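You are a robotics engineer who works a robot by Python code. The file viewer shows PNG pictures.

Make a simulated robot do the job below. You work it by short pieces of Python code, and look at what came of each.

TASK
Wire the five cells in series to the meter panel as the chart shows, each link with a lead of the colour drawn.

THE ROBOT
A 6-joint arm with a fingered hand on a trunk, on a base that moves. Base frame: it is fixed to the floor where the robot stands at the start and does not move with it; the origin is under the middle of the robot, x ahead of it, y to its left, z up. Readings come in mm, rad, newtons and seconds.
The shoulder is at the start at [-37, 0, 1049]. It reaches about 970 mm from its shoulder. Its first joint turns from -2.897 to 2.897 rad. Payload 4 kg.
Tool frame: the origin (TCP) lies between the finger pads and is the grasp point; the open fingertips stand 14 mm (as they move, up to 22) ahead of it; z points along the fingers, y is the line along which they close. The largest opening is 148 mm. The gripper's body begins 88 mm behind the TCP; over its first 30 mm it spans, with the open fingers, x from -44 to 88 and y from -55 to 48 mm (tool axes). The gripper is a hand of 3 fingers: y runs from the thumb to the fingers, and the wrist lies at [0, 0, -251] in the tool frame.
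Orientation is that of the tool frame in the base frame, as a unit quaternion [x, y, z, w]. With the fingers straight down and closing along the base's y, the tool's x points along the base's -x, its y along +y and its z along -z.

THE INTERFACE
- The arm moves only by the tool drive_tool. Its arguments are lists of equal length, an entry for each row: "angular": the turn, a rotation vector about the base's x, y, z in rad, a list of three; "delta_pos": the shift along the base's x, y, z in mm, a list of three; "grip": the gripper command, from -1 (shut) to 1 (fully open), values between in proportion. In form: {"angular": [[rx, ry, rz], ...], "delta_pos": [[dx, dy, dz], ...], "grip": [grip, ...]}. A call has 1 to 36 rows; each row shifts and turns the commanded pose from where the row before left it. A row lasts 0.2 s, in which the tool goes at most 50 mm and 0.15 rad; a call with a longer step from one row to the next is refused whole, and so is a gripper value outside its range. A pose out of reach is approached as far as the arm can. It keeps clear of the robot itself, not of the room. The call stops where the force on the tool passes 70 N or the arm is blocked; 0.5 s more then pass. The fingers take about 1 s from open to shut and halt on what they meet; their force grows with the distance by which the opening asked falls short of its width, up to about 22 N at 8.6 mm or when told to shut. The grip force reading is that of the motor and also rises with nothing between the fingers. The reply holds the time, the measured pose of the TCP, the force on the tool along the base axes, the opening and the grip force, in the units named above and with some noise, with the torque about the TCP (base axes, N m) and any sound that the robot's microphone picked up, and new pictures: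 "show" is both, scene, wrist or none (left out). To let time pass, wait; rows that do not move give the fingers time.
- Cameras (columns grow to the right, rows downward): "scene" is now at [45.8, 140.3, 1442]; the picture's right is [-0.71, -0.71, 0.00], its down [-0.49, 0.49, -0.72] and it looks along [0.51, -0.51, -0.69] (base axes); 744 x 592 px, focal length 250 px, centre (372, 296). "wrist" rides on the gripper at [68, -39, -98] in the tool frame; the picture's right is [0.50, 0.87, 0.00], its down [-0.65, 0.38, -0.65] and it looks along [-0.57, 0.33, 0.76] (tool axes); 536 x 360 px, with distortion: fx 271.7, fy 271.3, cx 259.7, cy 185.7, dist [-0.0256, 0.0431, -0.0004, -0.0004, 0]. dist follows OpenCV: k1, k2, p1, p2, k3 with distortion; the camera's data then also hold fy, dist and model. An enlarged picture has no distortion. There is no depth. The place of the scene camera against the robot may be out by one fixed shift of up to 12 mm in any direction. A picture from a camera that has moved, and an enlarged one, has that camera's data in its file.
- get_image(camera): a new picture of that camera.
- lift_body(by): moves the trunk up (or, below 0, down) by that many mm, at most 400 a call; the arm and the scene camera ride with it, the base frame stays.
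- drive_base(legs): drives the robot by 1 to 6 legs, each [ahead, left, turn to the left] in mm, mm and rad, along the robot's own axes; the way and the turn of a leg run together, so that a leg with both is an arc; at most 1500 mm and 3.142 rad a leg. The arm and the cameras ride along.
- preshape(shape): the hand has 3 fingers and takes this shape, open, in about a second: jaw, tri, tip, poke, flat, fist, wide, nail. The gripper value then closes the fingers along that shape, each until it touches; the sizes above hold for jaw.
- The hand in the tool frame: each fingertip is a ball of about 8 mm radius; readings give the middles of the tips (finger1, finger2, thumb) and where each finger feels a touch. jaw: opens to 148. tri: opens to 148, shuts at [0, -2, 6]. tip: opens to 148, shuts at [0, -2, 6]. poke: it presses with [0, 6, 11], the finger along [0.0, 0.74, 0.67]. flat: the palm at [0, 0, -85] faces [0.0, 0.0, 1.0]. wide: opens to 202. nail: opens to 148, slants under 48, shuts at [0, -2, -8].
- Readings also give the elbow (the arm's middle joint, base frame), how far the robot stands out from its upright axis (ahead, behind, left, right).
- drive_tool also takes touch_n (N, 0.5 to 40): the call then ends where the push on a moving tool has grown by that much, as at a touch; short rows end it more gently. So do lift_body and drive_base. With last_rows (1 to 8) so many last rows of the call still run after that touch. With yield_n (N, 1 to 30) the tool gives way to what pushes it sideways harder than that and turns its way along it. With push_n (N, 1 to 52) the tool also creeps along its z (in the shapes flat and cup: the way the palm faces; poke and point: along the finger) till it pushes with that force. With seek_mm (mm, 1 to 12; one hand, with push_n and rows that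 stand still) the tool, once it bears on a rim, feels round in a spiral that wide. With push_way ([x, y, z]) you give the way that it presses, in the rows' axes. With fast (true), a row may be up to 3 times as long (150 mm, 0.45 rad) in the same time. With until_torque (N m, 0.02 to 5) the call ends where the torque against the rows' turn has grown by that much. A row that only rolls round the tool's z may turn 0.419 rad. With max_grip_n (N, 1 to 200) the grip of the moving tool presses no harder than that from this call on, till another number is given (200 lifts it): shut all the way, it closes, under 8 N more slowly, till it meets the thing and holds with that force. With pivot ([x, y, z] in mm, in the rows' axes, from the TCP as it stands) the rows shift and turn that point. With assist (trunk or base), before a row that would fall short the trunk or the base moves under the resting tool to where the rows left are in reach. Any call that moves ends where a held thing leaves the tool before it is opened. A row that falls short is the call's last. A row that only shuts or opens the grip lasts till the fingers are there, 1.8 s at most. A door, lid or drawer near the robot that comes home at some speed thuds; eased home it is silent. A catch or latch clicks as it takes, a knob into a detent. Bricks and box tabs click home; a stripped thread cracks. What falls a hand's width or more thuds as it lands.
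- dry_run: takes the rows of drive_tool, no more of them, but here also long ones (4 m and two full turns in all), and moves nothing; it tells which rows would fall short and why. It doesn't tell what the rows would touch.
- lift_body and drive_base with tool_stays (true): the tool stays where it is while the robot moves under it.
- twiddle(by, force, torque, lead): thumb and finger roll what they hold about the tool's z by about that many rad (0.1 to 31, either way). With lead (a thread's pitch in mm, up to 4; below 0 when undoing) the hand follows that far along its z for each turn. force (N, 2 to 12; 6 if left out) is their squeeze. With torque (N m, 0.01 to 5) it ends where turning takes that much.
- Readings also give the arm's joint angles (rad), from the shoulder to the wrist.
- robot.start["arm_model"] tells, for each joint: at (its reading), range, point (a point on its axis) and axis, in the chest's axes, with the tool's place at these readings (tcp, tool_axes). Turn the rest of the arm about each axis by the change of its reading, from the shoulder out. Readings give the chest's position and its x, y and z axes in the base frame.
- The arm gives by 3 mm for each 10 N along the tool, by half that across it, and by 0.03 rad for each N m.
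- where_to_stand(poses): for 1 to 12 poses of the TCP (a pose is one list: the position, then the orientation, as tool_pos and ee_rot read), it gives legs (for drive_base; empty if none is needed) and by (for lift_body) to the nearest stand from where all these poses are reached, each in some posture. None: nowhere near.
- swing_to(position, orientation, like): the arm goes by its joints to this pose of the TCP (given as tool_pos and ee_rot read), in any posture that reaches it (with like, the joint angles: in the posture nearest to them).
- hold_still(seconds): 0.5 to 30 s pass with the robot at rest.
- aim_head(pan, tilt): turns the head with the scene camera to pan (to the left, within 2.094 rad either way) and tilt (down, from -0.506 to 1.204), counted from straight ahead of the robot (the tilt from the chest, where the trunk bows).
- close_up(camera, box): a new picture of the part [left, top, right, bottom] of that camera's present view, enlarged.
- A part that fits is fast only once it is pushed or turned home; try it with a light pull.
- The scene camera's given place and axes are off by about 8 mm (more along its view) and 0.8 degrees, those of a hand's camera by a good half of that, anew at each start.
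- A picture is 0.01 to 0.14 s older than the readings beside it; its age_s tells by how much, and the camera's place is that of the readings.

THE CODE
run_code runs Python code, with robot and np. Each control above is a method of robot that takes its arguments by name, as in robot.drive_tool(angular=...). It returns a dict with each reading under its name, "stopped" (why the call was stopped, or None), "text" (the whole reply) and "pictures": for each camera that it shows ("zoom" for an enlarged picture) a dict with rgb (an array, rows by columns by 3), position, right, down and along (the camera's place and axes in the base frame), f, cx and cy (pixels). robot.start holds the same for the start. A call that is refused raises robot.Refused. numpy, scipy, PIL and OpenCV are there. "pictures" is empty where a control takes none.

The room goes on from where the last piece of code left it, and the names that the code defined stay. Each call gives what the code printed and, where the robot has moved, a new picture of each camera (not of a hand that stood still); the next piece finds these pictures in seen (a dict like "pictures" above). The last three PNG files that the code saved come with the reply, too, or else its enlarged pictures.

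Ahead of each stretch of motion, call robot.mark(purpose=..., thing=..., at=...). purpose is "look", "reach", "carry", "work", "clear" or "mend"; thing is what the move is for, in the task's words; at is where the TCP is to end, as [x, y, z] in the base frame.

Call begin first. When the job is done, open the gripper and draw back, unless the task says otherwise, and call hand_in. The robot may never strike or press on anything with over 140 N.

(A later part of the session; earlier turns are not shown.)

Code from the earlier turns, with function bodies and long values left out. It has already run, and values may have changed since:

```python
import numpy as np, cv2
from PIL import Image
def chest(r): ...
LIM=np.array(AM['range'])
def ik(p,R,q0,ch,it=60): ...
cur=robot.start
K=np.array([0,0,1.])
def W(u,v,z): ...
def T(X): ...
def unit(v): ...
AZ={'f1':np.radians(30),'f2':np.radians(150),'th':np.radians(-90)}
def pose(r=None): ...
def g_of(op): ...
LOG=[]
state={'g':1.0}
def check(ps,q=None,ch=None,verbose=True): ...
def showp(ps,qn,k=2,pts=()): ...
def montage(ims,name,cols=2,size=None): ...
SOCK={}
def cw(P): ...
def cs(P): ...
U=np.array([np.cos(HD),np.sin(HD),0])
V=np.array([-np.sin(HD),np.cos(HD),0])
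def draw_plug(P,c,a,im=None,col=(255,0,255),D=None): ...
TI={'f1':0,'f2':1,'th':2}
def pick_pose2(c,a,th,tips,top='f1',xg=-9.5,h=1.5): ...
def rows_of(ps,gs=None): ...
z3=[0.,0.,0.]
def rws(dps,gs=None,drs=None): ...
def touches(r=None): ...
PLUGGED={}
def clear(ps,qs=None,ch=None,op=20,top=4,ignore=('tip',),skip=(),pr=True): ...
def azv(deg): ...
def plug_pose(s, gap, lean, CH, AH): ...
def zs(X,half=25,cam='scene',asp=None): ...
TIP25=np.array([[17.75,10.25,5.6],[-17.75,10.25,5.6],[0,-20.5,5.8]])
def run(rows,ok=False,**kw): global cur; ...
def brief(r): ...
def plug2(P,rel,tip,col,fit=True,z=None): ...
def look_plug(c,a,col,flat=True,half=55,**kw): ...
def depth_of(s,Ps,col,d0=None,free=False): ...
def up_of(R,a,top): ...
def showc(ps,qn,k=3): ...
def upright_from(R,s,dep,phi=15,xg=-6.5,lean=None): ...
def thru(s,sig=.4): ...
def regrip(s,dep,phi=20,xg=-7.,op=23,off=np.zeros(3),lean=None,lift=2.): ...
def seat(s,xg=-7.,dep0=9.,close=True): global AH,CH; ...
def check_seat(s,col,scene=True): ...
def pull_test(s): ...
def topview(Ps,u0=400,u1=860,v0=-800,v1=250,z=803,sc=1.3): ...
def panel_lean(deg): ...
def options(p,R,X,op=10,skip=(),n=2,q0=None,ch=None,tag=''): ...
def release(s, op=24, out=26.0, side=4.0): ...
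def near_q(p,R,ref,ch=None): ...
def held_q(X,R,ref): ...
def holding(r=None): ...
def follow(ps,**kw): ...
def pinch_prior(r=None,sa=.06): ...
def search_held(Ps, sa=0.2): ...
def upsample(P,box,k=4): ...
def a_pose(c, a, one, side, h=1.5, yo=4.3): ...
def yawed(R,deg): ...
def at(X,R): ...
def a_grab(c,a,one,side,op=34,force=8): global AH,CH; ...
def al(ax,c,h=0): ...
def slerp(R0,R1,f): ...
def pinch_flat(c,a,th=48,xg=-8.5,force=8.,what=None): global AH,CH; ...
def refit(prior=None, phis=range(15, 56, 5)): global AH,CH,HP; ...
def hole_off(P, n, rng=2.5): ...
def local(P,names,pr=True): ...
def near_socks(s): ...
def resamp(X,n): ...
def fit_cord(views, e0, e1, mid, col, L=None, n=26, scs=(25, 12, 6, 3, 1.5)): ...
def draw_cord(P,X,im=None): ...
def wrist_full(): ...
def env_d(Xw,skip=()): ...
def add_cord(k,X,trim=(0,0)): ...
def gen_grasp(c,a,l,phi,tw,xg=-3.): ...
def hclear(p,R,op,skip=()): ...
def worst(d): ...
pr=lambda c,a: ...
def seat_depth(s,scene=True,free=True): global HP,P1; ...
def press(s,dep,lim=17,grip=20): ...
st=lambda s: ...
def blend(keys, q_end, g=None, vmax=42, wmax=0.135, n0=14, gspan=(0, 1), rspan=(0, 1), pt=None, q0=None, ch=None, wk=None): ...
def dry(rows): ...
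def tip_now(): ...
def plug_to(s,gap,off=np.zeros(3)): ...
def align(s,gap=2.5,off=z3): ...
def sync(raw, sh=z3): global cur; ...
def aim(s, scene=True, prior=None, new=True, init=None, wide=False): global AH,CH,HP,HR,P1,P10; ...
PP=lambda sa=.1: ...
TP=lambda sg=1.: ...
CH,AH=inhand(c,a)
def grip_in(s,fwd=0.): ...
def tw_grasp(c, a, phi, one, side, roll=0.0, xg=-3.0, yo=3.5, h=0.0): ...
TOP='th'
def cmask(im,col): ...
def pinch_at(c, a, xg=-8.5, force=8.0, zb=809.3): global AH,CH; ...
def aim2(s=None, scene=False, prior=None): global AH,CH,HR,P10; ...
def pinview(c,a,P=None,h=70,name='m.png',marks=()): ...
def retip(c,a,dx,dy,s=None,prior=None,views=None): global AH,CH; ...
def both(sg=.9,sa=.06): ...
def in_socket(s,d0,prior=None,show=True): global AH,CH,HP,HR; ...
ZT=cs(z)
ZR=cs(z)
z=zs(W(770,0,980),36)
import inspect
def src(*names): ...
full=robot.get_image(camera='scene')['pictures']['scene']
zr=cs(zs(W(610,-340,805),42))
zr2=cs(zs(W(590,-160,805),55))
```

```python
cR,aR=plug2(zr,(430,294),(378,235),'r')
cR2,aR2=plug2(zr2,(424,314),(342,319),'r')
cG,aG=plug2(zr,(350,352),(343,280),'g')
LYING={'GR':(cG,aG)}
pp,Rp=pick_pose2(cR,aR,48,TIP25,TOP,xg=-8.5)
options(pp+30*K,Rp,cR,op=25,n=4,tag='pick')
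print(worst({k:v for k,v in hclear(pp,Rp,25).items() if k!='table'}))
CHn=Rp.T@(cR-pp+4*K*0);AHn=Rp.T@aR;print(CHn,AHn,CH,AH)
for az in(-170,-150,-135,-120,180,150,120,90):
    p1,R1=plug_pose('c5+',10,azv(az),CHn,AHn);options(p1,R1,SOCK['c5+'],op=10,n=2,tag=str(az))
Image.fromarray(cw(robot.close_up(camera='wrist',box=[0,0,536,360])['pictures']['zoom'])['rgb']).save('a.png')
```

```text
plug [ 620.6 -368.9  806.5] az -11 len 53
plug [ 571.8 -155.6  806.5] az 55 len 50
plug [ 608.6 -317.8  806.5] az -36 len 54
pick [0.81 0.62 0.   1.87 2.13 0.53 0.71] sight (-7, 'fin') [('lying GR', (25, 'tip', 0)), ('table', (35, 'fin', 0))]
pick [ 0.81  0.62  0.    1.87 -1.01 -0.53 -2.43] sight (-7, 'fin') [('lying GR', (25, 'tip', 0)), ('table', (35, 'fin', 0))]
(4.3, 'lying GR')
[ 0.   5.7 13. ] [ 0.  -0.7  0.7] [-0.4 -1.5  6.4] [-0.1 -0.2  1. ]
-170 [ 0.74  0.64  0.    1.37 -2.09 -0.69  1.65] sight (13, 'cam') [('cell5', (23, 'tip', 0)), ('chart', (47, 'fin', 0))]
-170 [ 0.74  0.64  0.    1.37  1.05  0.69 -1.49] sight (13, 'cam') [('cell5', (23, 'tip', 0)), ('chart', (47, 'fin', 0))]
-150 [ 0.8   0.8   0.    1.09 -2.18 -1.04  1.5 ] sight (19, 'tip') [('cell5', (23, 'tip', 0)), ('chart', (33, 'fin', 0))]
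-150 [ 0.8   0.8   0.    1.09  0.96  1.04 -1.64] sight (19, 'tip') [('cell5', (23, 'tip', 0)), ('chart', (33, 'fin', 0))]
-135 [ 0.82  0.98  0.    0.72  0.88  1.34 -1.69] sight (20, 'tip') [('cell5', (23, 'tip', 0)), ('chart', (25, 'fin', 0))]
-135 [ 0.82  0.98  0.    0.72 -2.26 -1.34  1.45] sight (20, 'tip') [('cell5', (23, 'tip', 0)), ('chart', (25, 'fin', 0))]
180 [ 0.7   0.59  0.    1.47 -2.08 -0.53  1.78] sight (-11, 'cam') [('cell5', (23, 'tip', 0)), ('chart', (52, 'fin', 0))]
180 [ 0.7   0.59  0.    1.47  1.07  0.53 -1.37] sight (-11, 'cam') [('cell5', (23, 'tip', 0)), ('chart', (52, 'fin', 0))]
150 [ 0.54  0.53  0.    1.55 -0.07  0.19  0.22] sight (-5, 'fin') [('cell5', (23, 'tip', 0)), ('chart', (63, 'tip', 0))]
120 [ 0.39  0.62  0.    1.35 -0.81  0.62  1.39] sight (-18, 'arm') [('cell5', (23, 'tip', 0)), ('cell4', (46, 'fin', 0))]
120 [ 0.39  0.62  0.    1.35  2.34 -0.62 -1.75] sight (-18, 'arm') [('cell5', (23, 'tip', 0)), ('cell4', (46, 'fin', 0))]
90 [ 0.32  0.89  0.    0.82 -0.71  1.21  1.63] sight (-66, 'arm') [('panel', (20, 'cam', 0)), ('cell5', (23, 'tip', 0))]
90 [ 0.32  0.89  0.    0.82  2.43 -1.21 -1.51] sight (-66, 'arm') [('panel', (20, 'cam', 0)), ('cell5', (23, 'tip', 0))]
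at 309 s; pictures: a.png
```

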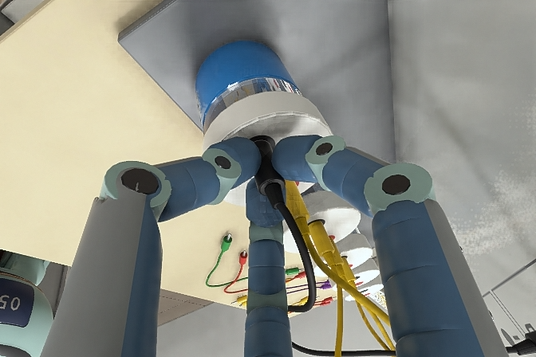

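```python
p0,R0=pose();qh=near_q(pp+30*K,Rp,[0.81,0.62,0,1.87,2.13,0.53,0.71])
keys=[p0-30*R0[:,2],p0-62*R0[:,2]-12*U,W(640,190,1000),W(560,60,990),W(555,-170,935),W(595,-340,880)]
rows,ps,qn=blend(keys,qh,n0=24,rspan=(.1,.93))
showp(ps,qn,2);clear(ps[2:],qn[2:],op=28,skip=('c1-',));print(len(ps));dry(rows)
```

```text
0 [730. 159. 919.] z [ 0.15 -0.27 -0.95] q [-0.26  0.85  0.    0.79 -0.37  1.3   1.47]
2 [719. 174. 964.] z [ 0.19 -0.25 -0.95] q [-0.28  0.76  0.    0.85 -0.37  1.3   1.47]
4 [653. 190. 998.] z [ 0.1  -0.09 -0.99] q [-0.28  0.55  0.    1.13 -0.18  1.24  1.41]
6 [603. 165. 997.] z [-0.    0.12 -0.99] q [-0.16  0.4   0.    1.38  0.09  1.16  1.33]
8 [572. 108. 994.] z [-0.02  0.27 -0.96] q [0.01 0.29 0.   1.59 0.31 1.09 1.27]
10 [560.  56. 989.] z [ 0.04  0.38 -0.92] q [0.18 0.23 0.   1.73 0.5  1.03 1.21]
12 [559.   9. 981.] z [ 0.16  0.46 -0.87] q [0.33 0.21 0.   1.85 0.7  0.97 1.14]
14 [557. -39. 970.] z [ 0.29  0.48 -0.82] q [0.47 0.21 0.   1.95 0.9  0.91 1.09]
16 [556. -89. 957.] z [ 0.44  0.45 -0.78] q [0.59 0.22 0.   2.03 1.1  0.85 1.02]
18 [ 555. -143.  942.] z [ 0.56  0.36 -0.74] q [0.69 0.25 0.   2.1  1.32 0.78 0.96]
20 [ 557. -200.  927.] z [ 0.66  0.22 -0.72] q [0.76 0.29 0.   2.14 1.55 0.71 0.89]
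22 [ 570. -268.  909.] z [ 0.72  0.05 -0.69] q [0.8  0.37 0.   2.11 1.82 0.63 0.8 ]
24 [ 594. -337.  881.] z [ 0.73 -0.13 -0.67] q [0.81 0.5  0.   2.   2.11 0.54 0.71]
26 [ 615. -368.  849.] z [ 0.73 -0.14 -0.66] q [0.81 0.62 0.   1.87 2.13 0.53 0.71]
clear [('lying GR', (24, 'tip', 24)), ('cord y1', (30, 'tip', 0)), ('table', (34, 'fin', 24)), ('plug c1+', (37, 'tip', 0))]
27
dry: every row is in reach
at 309 s; pictures: scene, wrist
```

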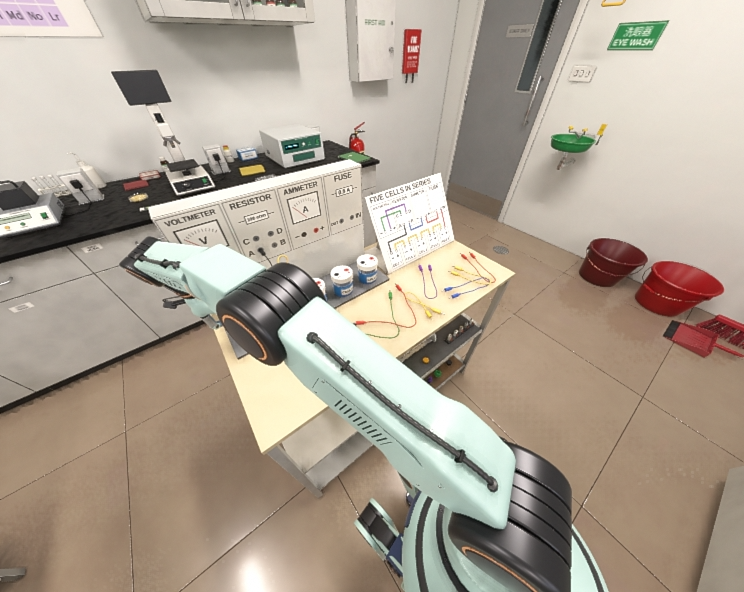

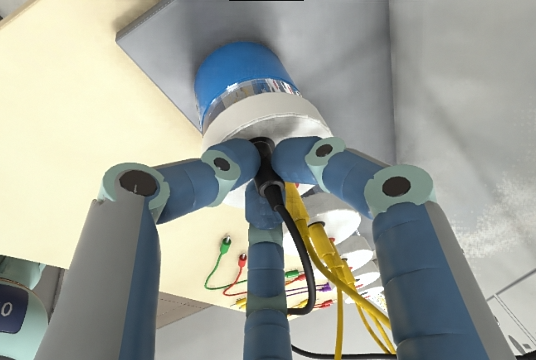

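```python
keys=[p0-30*R0[:,2],p0-66*R0[:,2]-8*U+5*V,W(645,205,1005),W(555,60,990),W(552,-170,935),W(595,-340,880)]
rows,ps,qn=blend(keys,qh,n0=24,rspan=(.1,.93))
robot.mark(purpose='clear',thing='black lead, plugged into cell 1 minus',at=[float(x) for x in ps[4][0]])
run(rws([z3],[g_of(28)]),ok=True)
first={k:v[:4] for k,v in rows_of([pose()]+ps[1:],[g_of(28)]*(len(ps)-1)).items()}
run(first,ok=True)
robot.mark(purpose='reach',thing='red lead, first plug',at=[float(x) for x in pp])
run(rows_of([pose()]+ps[5:],[g_of(25)]*(len(ps)-5)))
cR,aR,Pw=look_plug(cR,aR,'r')
print(T(cR),np.degrees(np.arctan2(aR@V,aR@U)))
```

```text
t 310.8 | uvz [728.3 157.8 921.7] F [-0.5  0.2 -1.6] w 28.6 gf 0.0 q [-0.26, 0.85, 0.0, 0.79, -0.37, 1.3, 1.48] 
    stops so far 1
t 312.1 | uvz [ 665.9  205.5 1003.6] F [-0.1 -0.3 -0.3] w 28.4 gf 0.0 q [-0.3, 0.59, 0.0, 1.05, -0.2, 1.25, 1.42] 
    stops so far 1
t 317.1 | uvz [ 612.7 -371.7  849.6] F [ 1.   0.1 -0.1] w 23.0 gf 0.0 q [0.83, 0.63, 0.0, 1.87, 2.1, 0.55, 0.73] 
    stops so far 1
fit c [ 619.8 -369.3  806.5] a [ 0.982 -0.188  0.   ] n [47] cost 1.4 tipsd 0.66 pins 
[ 619.8 -369.3  806.5] -10.841269700772287
at 317 s; pictures: scene, wrist, m.png
```

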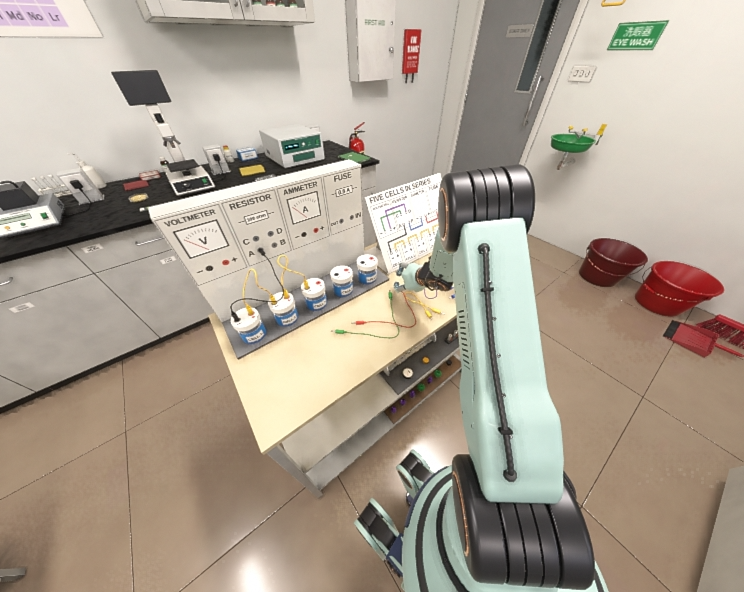

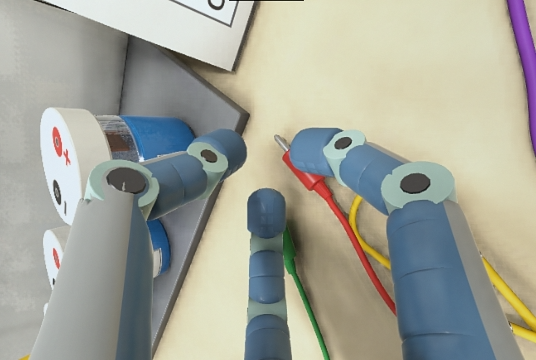

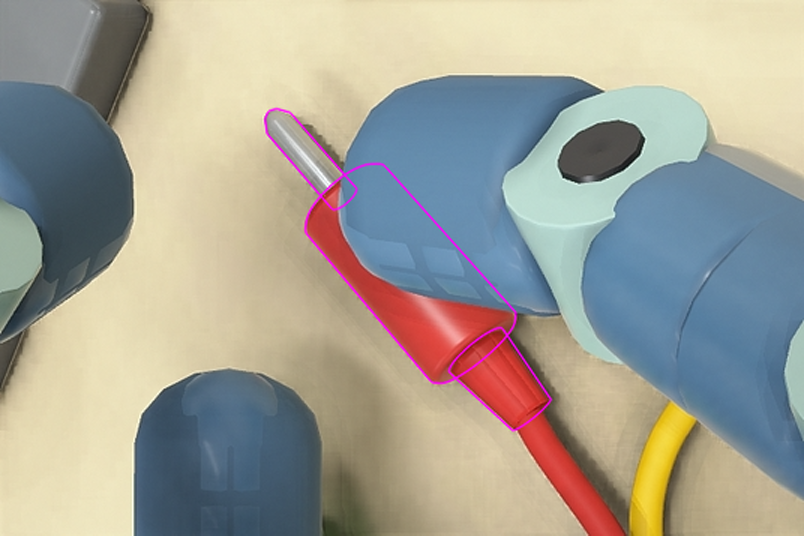

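```python
P=cs(zs(SOCK['c1-']+10*K-20*V,17));ims=[]
c,a,d=depth_of('c1-',[P],'k');im=draw_plug(P,c,a);c,a,d=depth_of('c1+',[P],'y');im=draw_plug(P,c,a,im)
P2=cs(zs(W(760,40,960),50))
montage([im,P['rgb'],P2['rgb']],'a.png',2)
print(cur['fingertips'],state)
```

```text
fit c [728.4 156.3 913.7] a [ 0.001 -0.018 -1.   ] n [34] cost 5.2 tipsd 0.54 pins 
depth 15.1 (scan 14.5) tilt 1.0
fit c [728.3 116.3 912.8] a [ 0.007  0.003 -1.   ] n [72] cost 10.6 tipsd 0.41 pins 
depth 16.1 (scan 15.5) tilt 0.4
[[17.7, 9.5, 5.9], [-18.3, 10.1, 6.3], [-0.3, -20.1, 5.8]] {'g': -0.6621621621621622}
at 317 s; pictures: a.png
```

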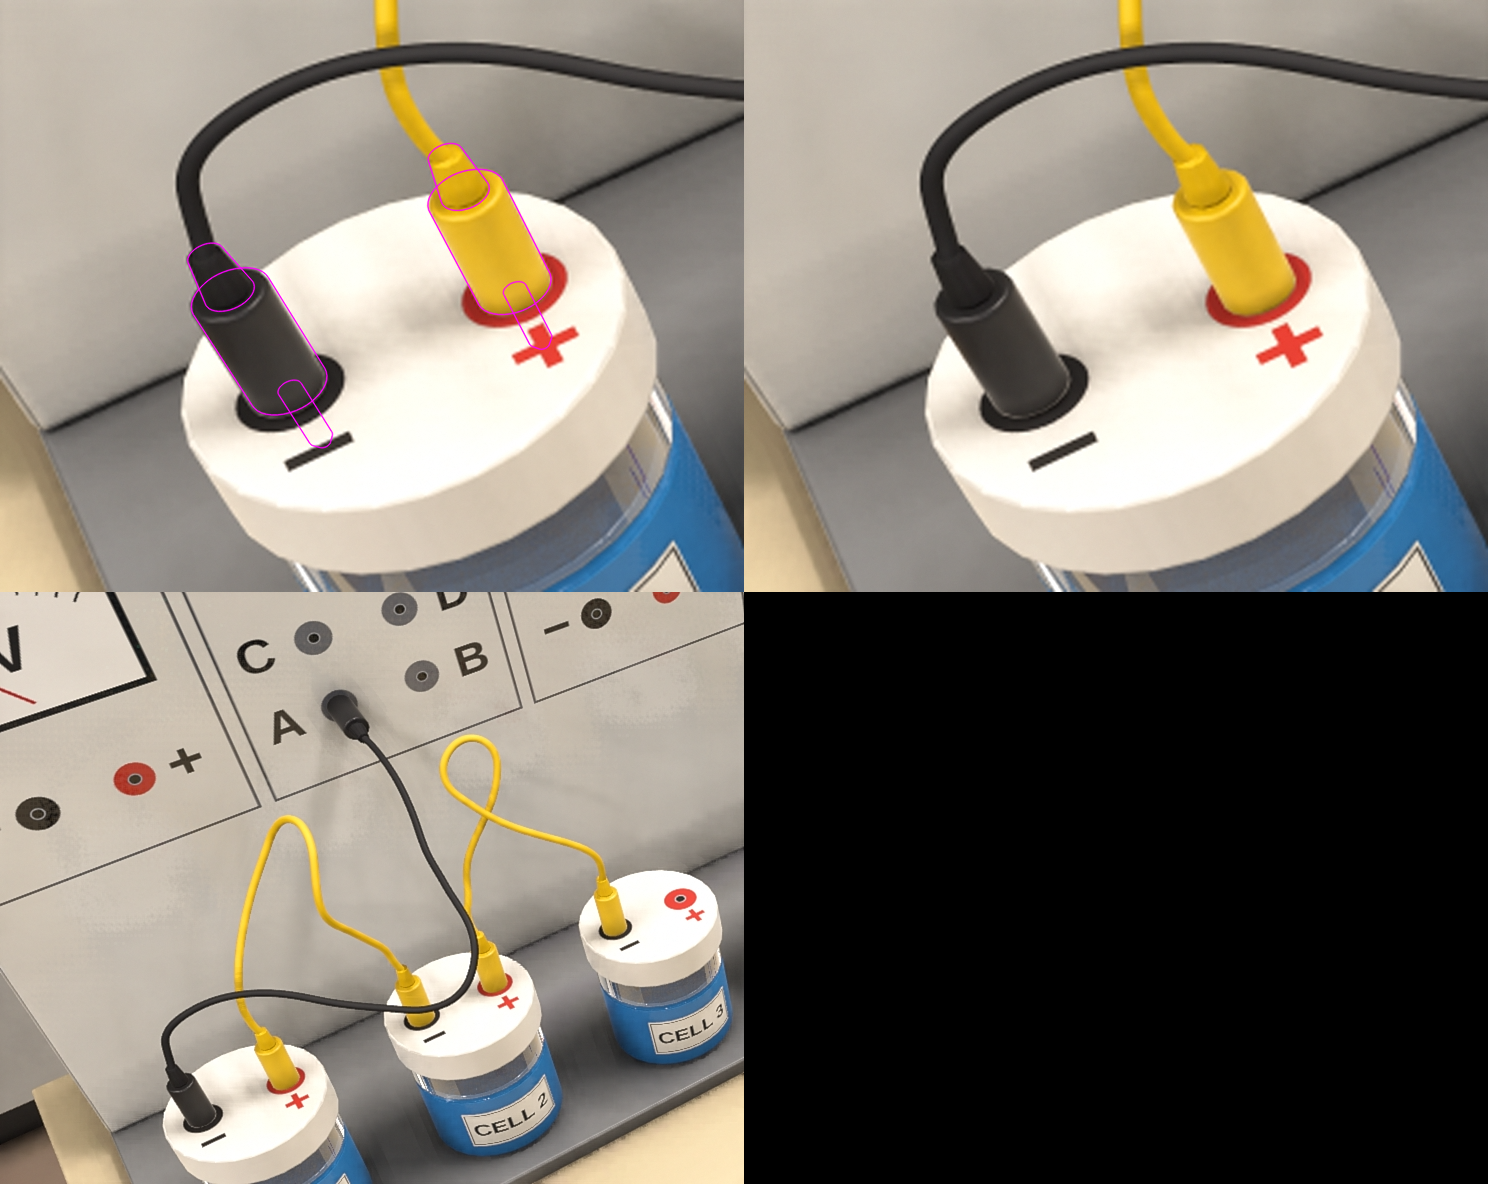

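```python
COL='r';S='c5+'
pinch_flat(cR,aR)
print(cur['fingertips'],cur['touch'],CH,AH)
```

```text
t 319.3 | uvz [ 613.3 -368.3  818.2] F [-0.1  0.6 10.4] w 23.3 gf 0.1 q [0.8, 0.69, 0.0, 1.87, 2.23, 0.56, 0.59] 
    stops so far 1
   tipsW [array([ 609. , -385.3,  809.1]), array([ 616.1, -351.9,  809.5]), array([ 630.7, -371.2,  829.4])] touchW [array([ 608. , -389.1,  800.3]), array([ 615.7, -348.5,  801.3]), None]
t 321.0 | uvz [ 613.4 -366.6  814.4] F [-0.2 -0.2  2.9] w 18.2 gf 8.2 q [0.8, 0.7, 0.0, 1.87, 2.24, 0.56, 0.58] 
    stops so far 1
   tipsW [array([ 610.4, -379.7,  809.9]), array([ 614.5, -355.1,  808.7]), array([ 622.2, -368.5,  819.7])] touchW [array([ 611.8, -373. ,  807.9]), array([ 614.8, -360. ,  807.1]), array([ 622. , -367.8,  813.1])]
[[13.3, 3.7, 2.7], [-11.6, 4.9, 2.9], [0.2, -10.0, 3.2]] [[6.5, 5.1, 4.1], [-6.9, 5.3, 4.9], [-0.5, -4.8, 7.3]] [1.3 0.9 9.9] [-0.  -0.7  0.7]
at 321 s; pictures: scene, wrist
```

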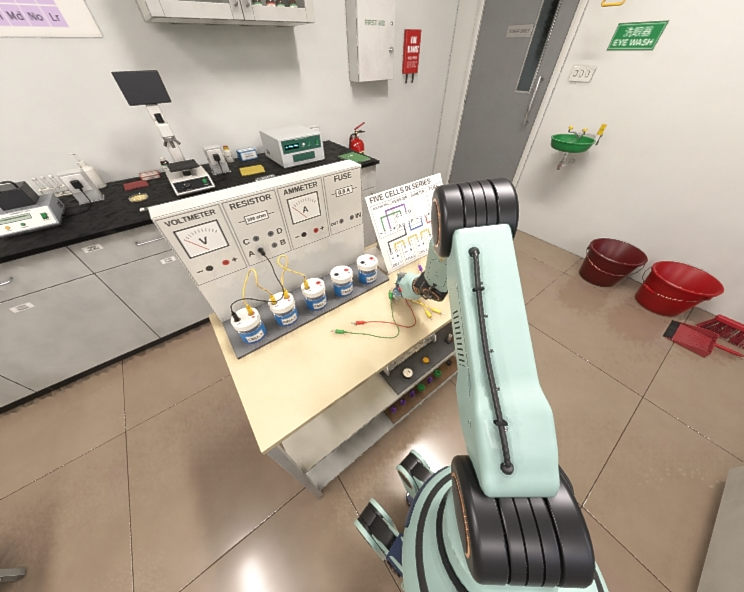

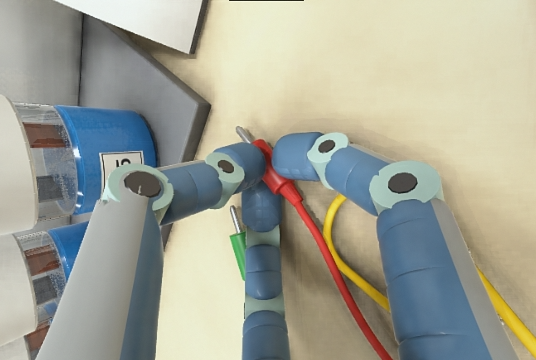

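```python
p1,R1=plug_pose('c5+',10,azv(-150),CH,AH)
robot.mark(purpose='carry',thing='red lead, first plug to cell 5 plus',at=[float(x) for x in p1])
run(rws([3*K,6*K,8*K,8*K]),ok=True);touches();print(cur['fingertips'],cur['touch'])
c,a=aim2(None,prior=PP())
```

```text
t 322.2 | uvz [ 613.5 -367.4  837.2] F [-0.   1.  -0.5] w 17.6 gf 7.3 q [0.81, 0.65, 0.0, 1.87, 2.18, 0.54, 0.65] 
    stops so far 1
   tipsW [array([ 610.4, -379. ,  831.4]), array([ 616.6, -355.5,  832. ]), array([ 622.3, -369.3,  842.5])] touchW [array([ 611.9, -373.5,  830. ]), array([ 614.3, -361.8,  830.8]), array([ 622.1, -369.2,  835.9])]
[[11.9, 5.0, 3.3], [-12.4, 3.3, 4.0], [0.2, -10.0, 3.2]] [[6.2, 5.7, 4.5], [-5.8, 4.9, 4.0], [0.1, -4.9, 7.4]]
search (np.float64(47.538424823294974), 84, 24, -5)
fit c [ 619.6 -371.8  830.7] a [ 0.809 -0.444  0.385] n [26] cost 4.4 tipsd 2.14 pins [(-0.0, 1.6)]
in hand c [2.32 0.3  8.35] a [ 0.29 -0.87  0.4 ] phi 66.3 az -72
    touch x -5.1 r 5.7 ang -70
    touch x -8.1 r 6.4 ang 79
    touch x 3.5 r 4.5 ang 55
at 322 s; pictures: scene, wrist, m.png
```

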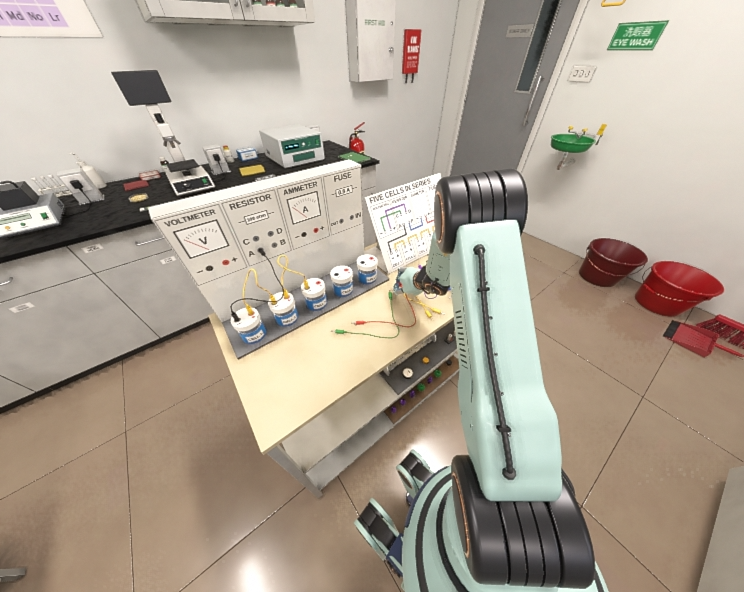

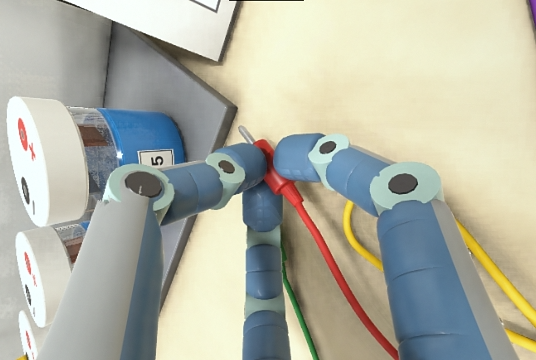

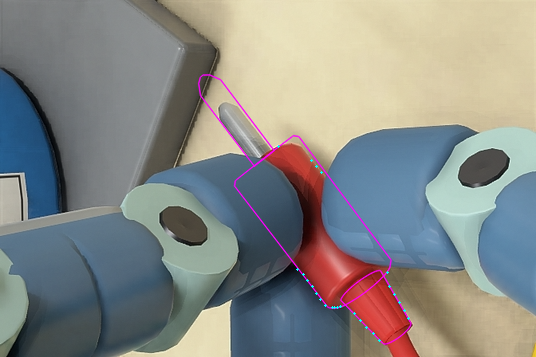

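```python
CH=np.array([.3,.9,9.9]);AH=unit([0,-.67,.74])
c,a=aim(None,scene=False,prior=both(),new=False)
```

```text
fit c [ 620.9 -370.1  827.9] a [ 0.968 -0.247  0.043] n [36] cost 3.1 tipsd 1.47 pins [(-0.0, 3.7)]
in hand c [ 0.39  1.74 10.93] a [ 0.06 -0.69  0.72] phi 44.2 az -85
    touch x -7.0 r 6.5 ang -72
    touch x -7.5 r 6.3 ang 69
    touch x 2.1 r 7.2 ang 7
at 322 s; pictures: m.png
```

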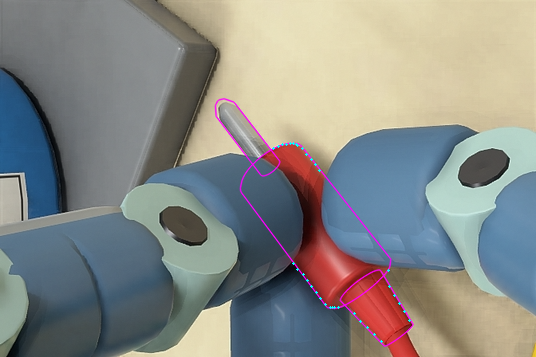

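```python
p1,R1=plug_pose('c5+',10,azv(-142),CH,AH);q1=near_q(p1,R1,[0.8,0.8,0,1.09,0.96,1.04,-1.64])
rows,ps,qn=blend([W(628,-366,880),W(665,-345,945),W(712,-327,958)],q1,pt=CH,wmax=.11,rspan=(0.05,.93))
showc(ps,qn,2);clear(ps[2:],qn[2:],op=12);print(len(ps));dry(rows)
```

```text
0 [ 621. -370.  828.] [ 0.97 -0.25  0.04] [0.81 0.65 0.   1.87 2.18 0.54 0.65]
2 [ 622. -370.  846.] [ 0.99 -0.15  0.07] [0.82 0.62 0.   1.88 2.13 0.57 0.57]
4 [ 623. -369.  857.] [1.   0.02 0.07] [0.84 0.61 0.   1.87 2.06 0.6  0.42]
6 [ 625. -368.  867.] [0.98 0.19 0.06] [0.86 0.61 0.   1.86 1.99 0.64 0.27]
8 [ 627. -367.  877.] [0.94 0.34 0.03] [0.87 0.6  0.   1.84 1.92 0.68 0.13]
10 [ 630. -366.  887.] [ 0.87  0.49 -0.02] [ 0.89  0.6   0.    1.82  1.85  0.72 -0.02]
12 [ 633. -364.  898.] [ 0.79  0.61 -0.08] [ 0.9   0.6   0.    1.79  1.78  0.76 -0.16]
14 [ 637. -361.  908.] [ 0.69  0.71 -0.16] [ 0.91  0.6   0.    1.76  1.71  0.79 -0.3 ]
16 [ 642. -358.  918.] [ 0.58  0.77 -0.25] [ 0.91  0.6   0.    1.72  1.64  0.83 -0.44]
18 [ 648. -355.  927.] [ 0.47  0.81 -0.35] [ 0.92  0.61  0.    1.68  1.57  0.87 -0.57]
20 [ 654. -351.  935.] [ 0.35  0.82 -0.45] [ 0.92  0.62  0.    1.63  1.51  0.9  -0.71]
22 [ 660. -348.  941.] [ 0.24  0.79 -0.56] [ 0.92  0.63  0.    1.57  1.44  0.94 -0.84]
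24 [ 666. -345.  945.] [ 0.15  0.74 -0.65] [ 0.91  0.65  0.    1.51  1.38  0.97 -0.97]
26 [ 674. -341.  949.] [ 0.06  0.66 -0.75] [ 0.9   0.67  0.    1.44  1.31  1.01 -1.11]
28 [ 683. -337.  952.] [ 0.    0.56 -0.83] [ 0.89  0.7   0.    1.36  1.25  1.04 -1.23]
30 [ 692. -333.  955.] [-0.04  0.45 -0.89] [ 0.88  0.72  0.    1.28  1.19  1.07 -1.36]
32 [ 702. -330.  957.] [-0.05  0.32 -0.95] [ 0.86  0.75  0.    1.2   1.13  1.11 -1.49]
34 [ 710. -328.  958.] [-0.05  0.18 -0.98] [ 0.85  0.79  0.    1.11  1.06  1.14 -1.61]
36 [ 711. -325.  955.] [-0.03  0.05 -1.  ] [ 0.84  0.81  0.    1.04  1.    1.18 -1.75]
38 [ 729. -324.  939.] [ 0.  0. -1.] [ 0.81  0.89  0.    0.93  0.97  1.19 -1.8 ]
pin clearance [(28, 'cell5'), (37, 'table'), (39, 'tray')]
clear [('cell5', (23, 'tip', 36)), ('chart', (30, 'fin', 36)), ('lying GR', (33, 'fin', 0)), ('table', (39, 'fin', 0))]
39
dry: every row is in reach
at 322 s; pictures: scene, wrist
```

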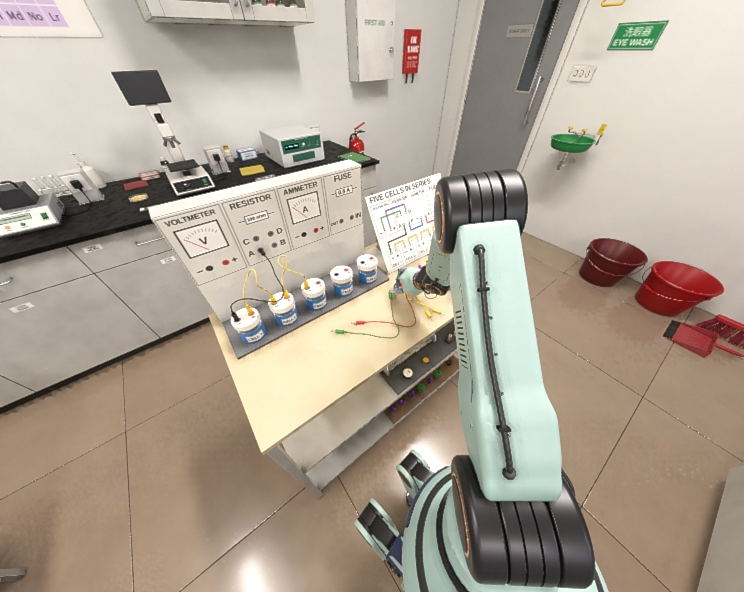

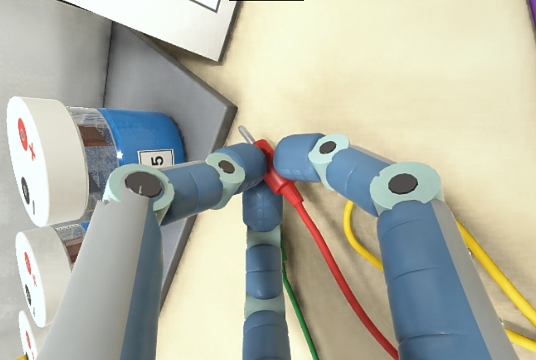

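```python
for az in(125,118,110):
    p1,R1=plug_pose('c5+',10,azv(az),CH,AH);q1=near_q(p1,R1,[0.39,0.62,0,1.35,2.34,-0.62,-1.75]);print(az,q1.round(2))
p1,R1=plug_pose('c5+',10,azv(118),CH,AH);q1=near_q(p1,R1,[0.39,0.62,0,1.35,2.34,-0.62,-1.75])
rows,ps,qn=blend([W(628,-366,880),W(665,-345,945),W(712,-327,958)],q1,pt=CH,wmax=.125,rspan=(0.05,.93))
showc(ps,qn,2);clear(ps[2:],qn[2:],op=12);print(len(ps));dry(rows)
p2,R2=upright_from(R1,'c5+',9,20,-7);print(check([(p1,R1),(p2,R2)],q1)[-1].round(2))
```

```text
125 [ 0.4  0.6  0.   1.4  2.2 -0.5 -1.8]
118 [ 0.4  0.6  0.   1.4  2.2 -0.7 -1.7]
110 [ 0.3  0.7  0.   1.2  2.3 -0.8 -1.7]
0 [ 621. -370.  828.] [ 0.97 -0.25  0.04] [0.81 0.65 0.   1.87 2.18 0.54 0.65]
2 [ 623. -370.  851.] [ 0.98 -0.18  0.04] [0.79 0.59 0.   1.89 2.18 0.48 0.54]
4 [ 624. -368.  864.] [ 1.   -0.06 -0.03] [0.76 0.55 0.   1.88 2.18 0.38 0.33]
6 [ 628. -367.  879.] [ 0.99  0.05 -0.13] [0.73 0.51 0.   1.88 2.19 0.28 0.12]
8 [ 632. -365.  894.] [ 0.96  0.15 -0.24] [ 0.69  0.48  0.    1.86  2.2   0.17 -0.09]
10 [ 639. -361.  911.] [ 0.9   0.22 -0.37] [ 0.65  0.45  0.    1.83  2.2   0.07 -0.3 ]
12 [ 647. -355.  926.] [ 0.82  0.26 -0.51] [ 0.61  0.43  0.    1.8   2.21 -0.04 -0.51]
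14 [ 657. -350.  938.] [ 0.71  0.28 -0.65] [ 0.57  0.43  0.    1.75  2.21 -0.15 -0.73]
16 [ 668. -344.  946.] [ 0.57  0.26 -0.78] [ 0.52  0.44  0.    1.7   2.22 -0.26 -0.95]
18 [ 683. -337.  952.] [ 0.42  0.21 -0.88] [ 0.48  0.47  0.    1.62  2.22 -0.37 -1.17]
20 [ 700. -331.  957.] [ 0.25  0.13 -0.96] [ 0.43  0.51  0.    1.53  2.23 -0.48 -1.4 ]
22 [ 711. -327.  958.] [ 0.07  0.04 -1.  ] [ 0.4   0.55  0.    1.44  2.24 -0.6  -1.63]
24 [ 729. -324.  939.] [ 0. -0. -1.] [ 0.37  0.63  0.    1.35  2.24 -0.65 -1.72]
pin clearance [(27, 'cell5'), (39, 'table'), (41, 'tray')]
clear [('cell5', (23, 'tip', 22)), ('lying GR', (36, 'fin', 0)), ('table', (43, 'fin', 0)), ('cell4', (47, 'fin', 22))]
25
dry: every row is in reach
rows 1 err 0.1309 step 0.70 qend [ 0.49  0.81  0.    0.88  2.86 -1.03 -2.42] min [ 0.37  0.63  0.    0.88  2.24 -1.03 -2.42] max [ 0.49  0.81  0.    1.35  2.86 -0.65 -1.72] min|q6| 0.65
[ 0.5  0.8  0.   0.9  2.9 -1.  -2.4]
at 322 s; pictures: scene, wrist
```

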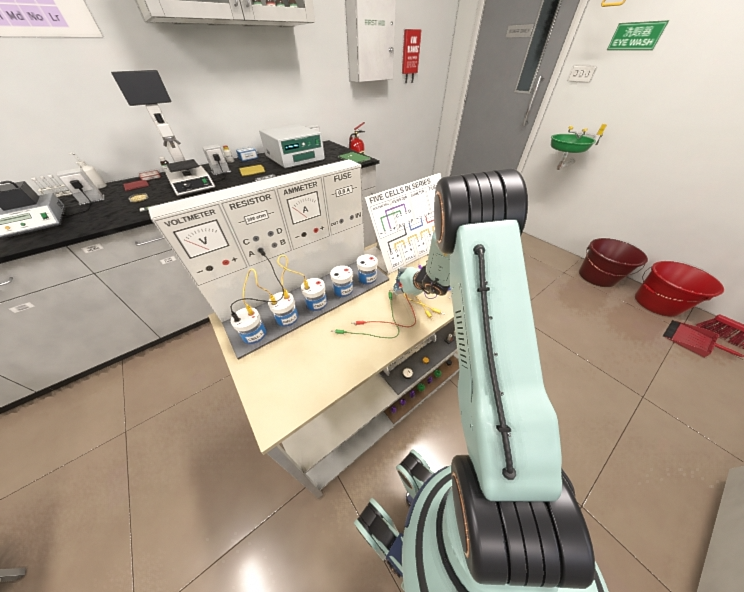

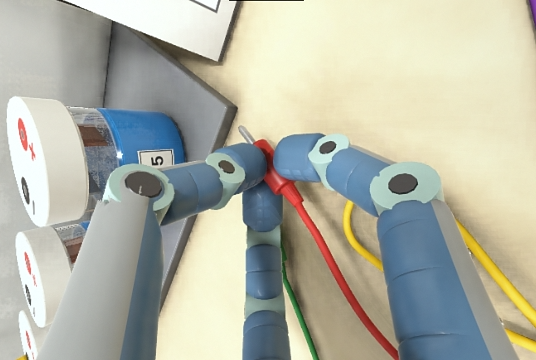

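```python
print(LIM)
for az in(112,104):
    p1,R1=plug_pose('c5+',10,azv(az),CH,AH);q1=near_q(p1,R1,[0.39,0.62,0,1.35,2.34,-0.62,-1.75]);print(az,q1.round(2),clear([(p1-19*K,R1)],[q1],op=12,pr=False,skip=('c5+',)))
    for l,ph in((100,22),(90,20),(80,20),(90,24)):
        p2,R2=upright_from(R1,'c5+',9,ph,-7,azv(l));q2,e=ik(p2,R2,q1,chest(cur));print('   ',l,ph,np.round(q2,2).tolist(),'%.3f'%e,clear([(p2-9*K,R2)],[q2],op=12,pr=False,top=3))
```

```text
[[-2.9  2.9]
 [-1.5  2.1]
 [ 0.   0. ]
 [ 0.   2.6]
 [-2.9  2.9]
 [-2.   2. ]
 [-3.   3. ]]
112 [ 0.3  0.7  0.   1.3  2.3 -0.8 -1.7] [('cell5', (4, 'tip', 0)), ('cell4', (30, 'fin', 0)), ('chart', (64, 'tip', 0)), ('panel', (72, 'fin', 0))]
    100 22 [0.45, 0.89, 0.0, 0.73, 2.86, -1.19, -2.24] 0.000 [('cell5', (3, 'tip', 0)), ('cell4', (47, 'fin', 0)), ('panel', (51, 'cam', 0))]
    90 20 [0.45, 1.02, 0.0, 0.47, 2.86, -1.39, -2.27] 0.029 [('cell5', (4, 'tip', 0)), ('panel', (43, 'cam', 0)), ('cell4', (48, 'fin', 0))]
    80 20 [0.45, 1.23, 0.0, 0.03, 2.86, -1.66, -2.31] 0.036 [('cell5', (5, 'tip', 0)), ('panel', (36, 'cam', 0)), ('cell4', (49, 'fin', 0))]
    90 24 [0.43, 0.97, 0.0, 0.57, 2.81, -1.32, -2.21] 0.000 [('cell5', (3, 'tip', 0)), ('panel', (43, 'cam', 0)), ('cell4', (44, 'fin', 0))]
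104 [ 0.3  0.7  0.   1.1  2.3 -0.9 -1.6] [('cell5', (4, 'tip', 0)), ('cell4', (25, 'fin', 0)), ('panel', (55, 'cam', 0)), ('cell3', (84, 'cam', 0))]
    100 22 [0.45, 0.89, 0.0, 0.73, 2.86, -1.19, -2.12] 0.000 [('cell5', (3, 'tip', 0)), ('panel', (43, 'cam', 0)), ('cell4', (44, 'fin', 0))]
    90 20 [0.45, 1.02, 0.0, 0.47, 2.86, -1.39, -2.15] 0.029 [('cell5', (4, 'tip', 0)), ('panel', (35, 'cam', 0)), ('cell4', (46, 'fin', 0))]
    80 20 [0.45, 1.22, 0.0, 0.06, 2.86, -1.65, -2.19] 0.038 [('cell5', (4, 'tip', 0)), ('panel', (28, 'cam', 0)), ('cell4', (46, 'fin', 0))]
    90 24 [0.43, 0.97, 0.0, 0.57, 2.81, -1.32, -2.09] 0.000 [('cell5', (3, 'tip', 0)), ('panel', (35, 'cam', 0)), ('cell4', (42, 'fin', 0))]
at 322 s; pictures: none, as the robot has not moved
```

```python
p1,R1=plug_pose('c5+',10,azv(120),CH,AH);q1=near_q(p1,R1,[0.39,0.62,0,1.35,-.85,0.62,1.4])
rows,ps,qn=blend([W(628,-366,880),W(665,-345,945),W(712,-327,958)],q1,pt=CH,wmax=.125,rspan=(0.05,.93),wk=[[.7,.33,1.0]])
showc(ps,qn,2);clear(ps[2:],qn[2:],op=12);print(len(ps));ok=dry(rows)
p2,R2=upright_from(R1,'c5+',9,20,-7);print(ik(p2,R2,q1,chest(cur)))
```

```text
0 [ 621. -370.  828.] [ 0.97 -0.25  0.04] [0.81 0.65 0.   1.87 2.18 0.54 0.65]
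2 [ 622. -368.  850.] [ 0.99 -0.14  0.01] [0.81 0.6  0.   1.86 2.   0.5  0.69]
4 [ 625. -369.  866.] [ 1.    0.02 -0.08] [0.8  0.56 0.   1.8  1.71 0.43 0.76]
6 [ 628. -367.  881.] [ 0.97  0.16 -0.18] [0.79 0.53 0.   1.76 1.43 0.38 0.82]
8 [ 633. -364.  898.] [ 0.92  0.28 -0.29] [0.76 0.5  0.   1.73 1.15 0.35 0.89]
10 [ 640. -360.  914.] [ 0.83  0.38 -0.4 ] [0.73 0.48 0.   1.7  0.87 0.33 0.96]
12 [ 649. -354.  929.] [ 0.73  0.44 -0.53] [0.69 0.46 0.   1.66 0.59 0.33 1.03]
14 [ 659. -348.  940.] [ 0.6   0.46 -0.65] [0.65 0.45 0.   1.62 0.31 0.35 1.1 ]
16 [ 671. -343.  948.] [ 0.46  0.44 -0.77] [0.6  0.46 0.   1.57 0.02 0.38 1.17]
18 [ 686. -336.  953.] [ 0.32  0.36 -0.88] [ 0.54  0.48  0.    1.52 -0.26  0.43  1.24]
20 [ 702. -330.  957.] [ 0.18  0.24 -0.95] [ 0.48  0.51  0.    1.46 -0.53  0.49  1.31]
22 [ 713. -328.  959.] [ 0.05  0.07 -1.  ] [ 0.42  0.55  0.    1.43 -0.81  0.57  1.38]
24 [ 729. -324.  939.] [ 0. -0. -1.] [ 0.38  0.62  0.    1.38 -0.91  0.61  1.41]
pin clearance [(28, 'cell5'), (41, 'table'), (42, 'tray')]
clear [('cell5', (23, 'tip', 22)), ('lying GR', (36, 'tip', 0)), ('table', (44, 'fin', 0)), ('cell4', (49, 'fin', 22))]
25
dry: every row is in reach
(array([ 0.5,  0.8,  0. ,  0.9, -0.2,  1. ,  0.7]), np.float64(2.7951310248823305e-06))
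at 322 s; pictures: scene, wrist
```

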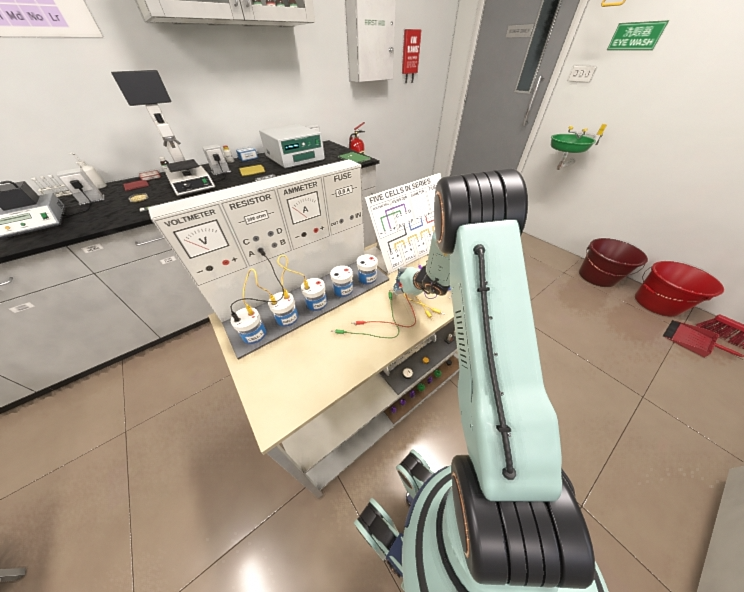

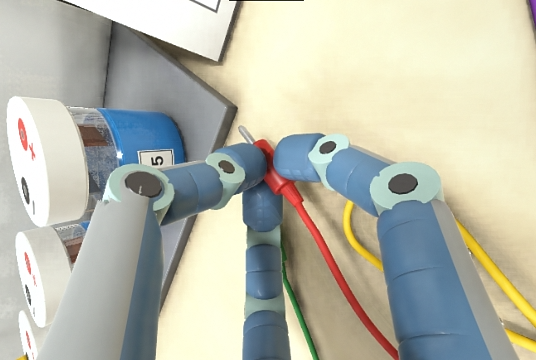

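```python
robot.mark(purpose='carry',thing='red lead, first plug to cell 5 plus',at=[float(x) for x in p1])
follow(ps);touches();print(cur['fingertips'],cur['touch'])
c,a=aim(S,scene=False,prior=both())
```

```text
t 327.5 | uvz [ 724.4 -315.4  944.8] F [-0.1 -0.4  0.2] w 16.6 gf 8.2 q [0.38, 0.62, 0.0, 1.37, -0.92, 0.62, 1.42] 
    stops so far 1
   tipsW [array([ 738.1, -314. ,  944.3]), array([ 718. , -326.1,  945.5]), array([ 721.7, -312.3,  937.5])] touchW [array([ 732.6, -318.1,  944.3]), array([ 723.2, -324.5,  944.6]), array([ 725.3, -317.6,  937.2])]
[[12.3, 4.7, 4.3], [-11.2, 4.0, 3.9], [-0.1, -8.0, 2.4]] [[5.4, 4.7, 4.9], [-5.9, 4.6, 5.3], [0.0, -3.6, 7.1]]
   holes [('c5+', [-2.58, -0.26], np.float64(1.7))]
fit c [ 730.9 -322.4  938.5] a [ 0.028 -0.093 -0.995] n [33] cost 4.7 tipsd 1.08 pins [(-0.0, 3.1)]
in hand c [ 0.5  1.8 11.9] a [ 0.03 -0.63  0.78] phi 39.1 az -87
    touch x -7.1 r 5.6 ang -65
    touch x -7.1 r 6.5 ang 75
    touch x -0.3 r 7.2 ang 6
tip - socket [ 2.8 -0.9  9.9] tilt 5.6 hand vs reading [1.2 0.9 1. ]
at 327 s; pictures: scene, wrist, m.png
```

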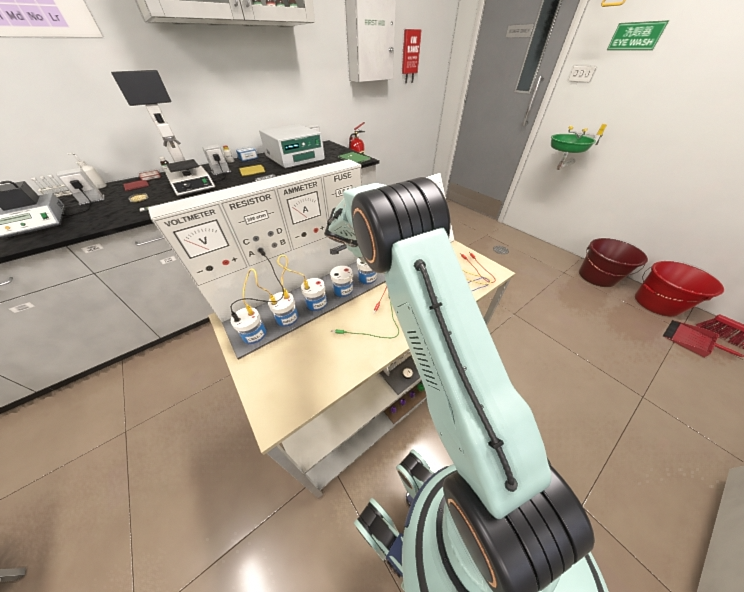

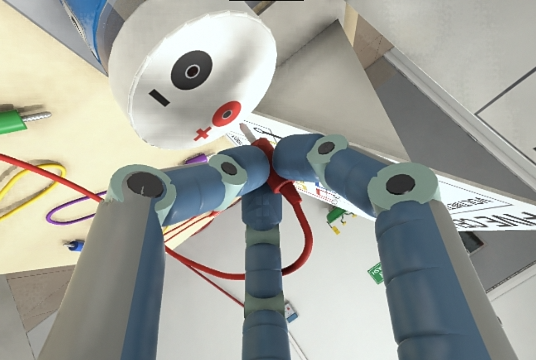

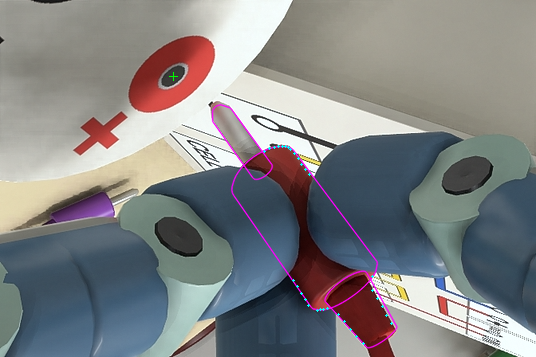

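```python
align(S,3)
c,a=aim(S,scene=False,prior=both())
```

```text
t 328.7 | uvz [ 722.6 -318.7  940.4] F [ 0.2 -0.7 -0.7] w 13.2 gf 7.6 q [0.41, 0.63, 0.0, 1.32, -0.69, 0.62, 1.21] 
    stops so far 1
   holes [('c5+', [-1.18, 0.1], np.float64(1.5))]
fit c [ 729.2 -326.3  931.1] a [ 0.007 -0.043 -0.999] n [32] cost 7.1 tipsd 0.98 pins [(0.1, 3.6)]
in hand c [ 0.36  2.16 12.42] a [ 0.01 -0.59  0.8 ] phi 36.5 az -89
    touch x -6.9 r 6.3 ang -74
    touch x -7.8 r 7.6 ang 71
    touch x -2.6 r 7.8 ang 11
tip - socket [ 0.5 -3.3  2.4] tilt 2.5 hand vs reading [ 1.4  0.2 -0.9]
at 329 s; pictures: scene, wrist, m.png
```

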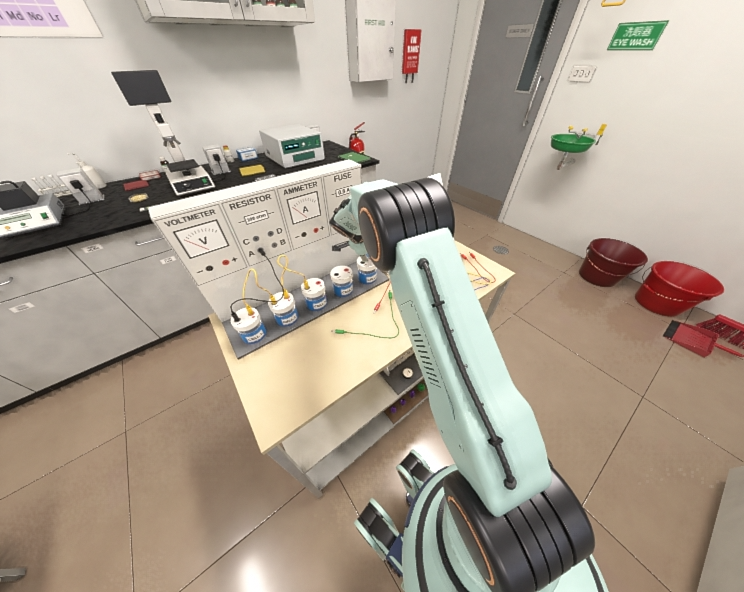

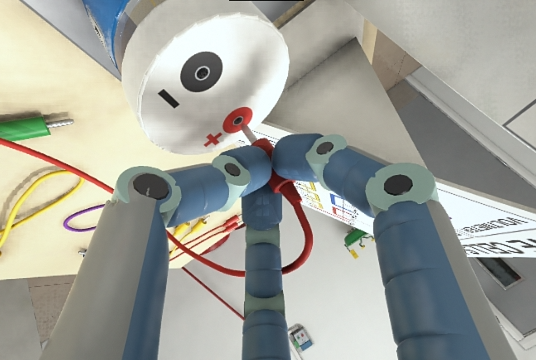

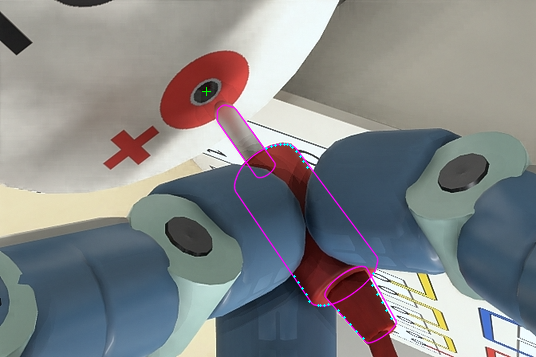

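```python
touches();print(cur['fingertips'],cur['touch'])
c,a=aim(S,scene=True,prior=TP())
```

```text
tipsW [array([ 737.7, -317.1,  938.7]), array([ 717.2, -329.4,  938.2]), array([ 722.6, -315.9,  932.4])] touchW [array([ 733.4, -321.3,  937.9]), array([ 721.8, -327.8,  939. ]), array([ 723.9, -320.6,  933.4])]
[[12.3, 4.7, 4.3], [-11.6, 3.2, 4.6], [0.5, -6.7, 3.7]] [[6.4, 5.0, 5.8], [-6.9, 4.7, 4.7], [-1.0, -2.5, 5.8]]
   holes [('c5+', [-1.18, 0.1], np.float64(1.57))]
   holes [('c5-', [0.22, -0.02], np.float64(1.58))]
fit c [ 729.3 -326.4  931.1] a [ 0.007 -0.05  -0.999] n [32, 0] cost 6.3 tipsd 0.98 pins [(0.1, 3.6), (0.5, 0.4)]
in hand c [ 0.36  2.18 12.47] a [ 0.01 -0.59  0.81] phi 36.2 az -89
    touch x -7.0 r 6.3 ang -74
    touch x -7.8 r 7.6 ang 71
    touch x -2.6 r 7.8 ang 10
tip - socket [ 0.5 -3.6  2.3] tilt 2.9 hand vs reading [0. 0. 0.]
crop at 178 87
at 329 s; pictures: m.png
```

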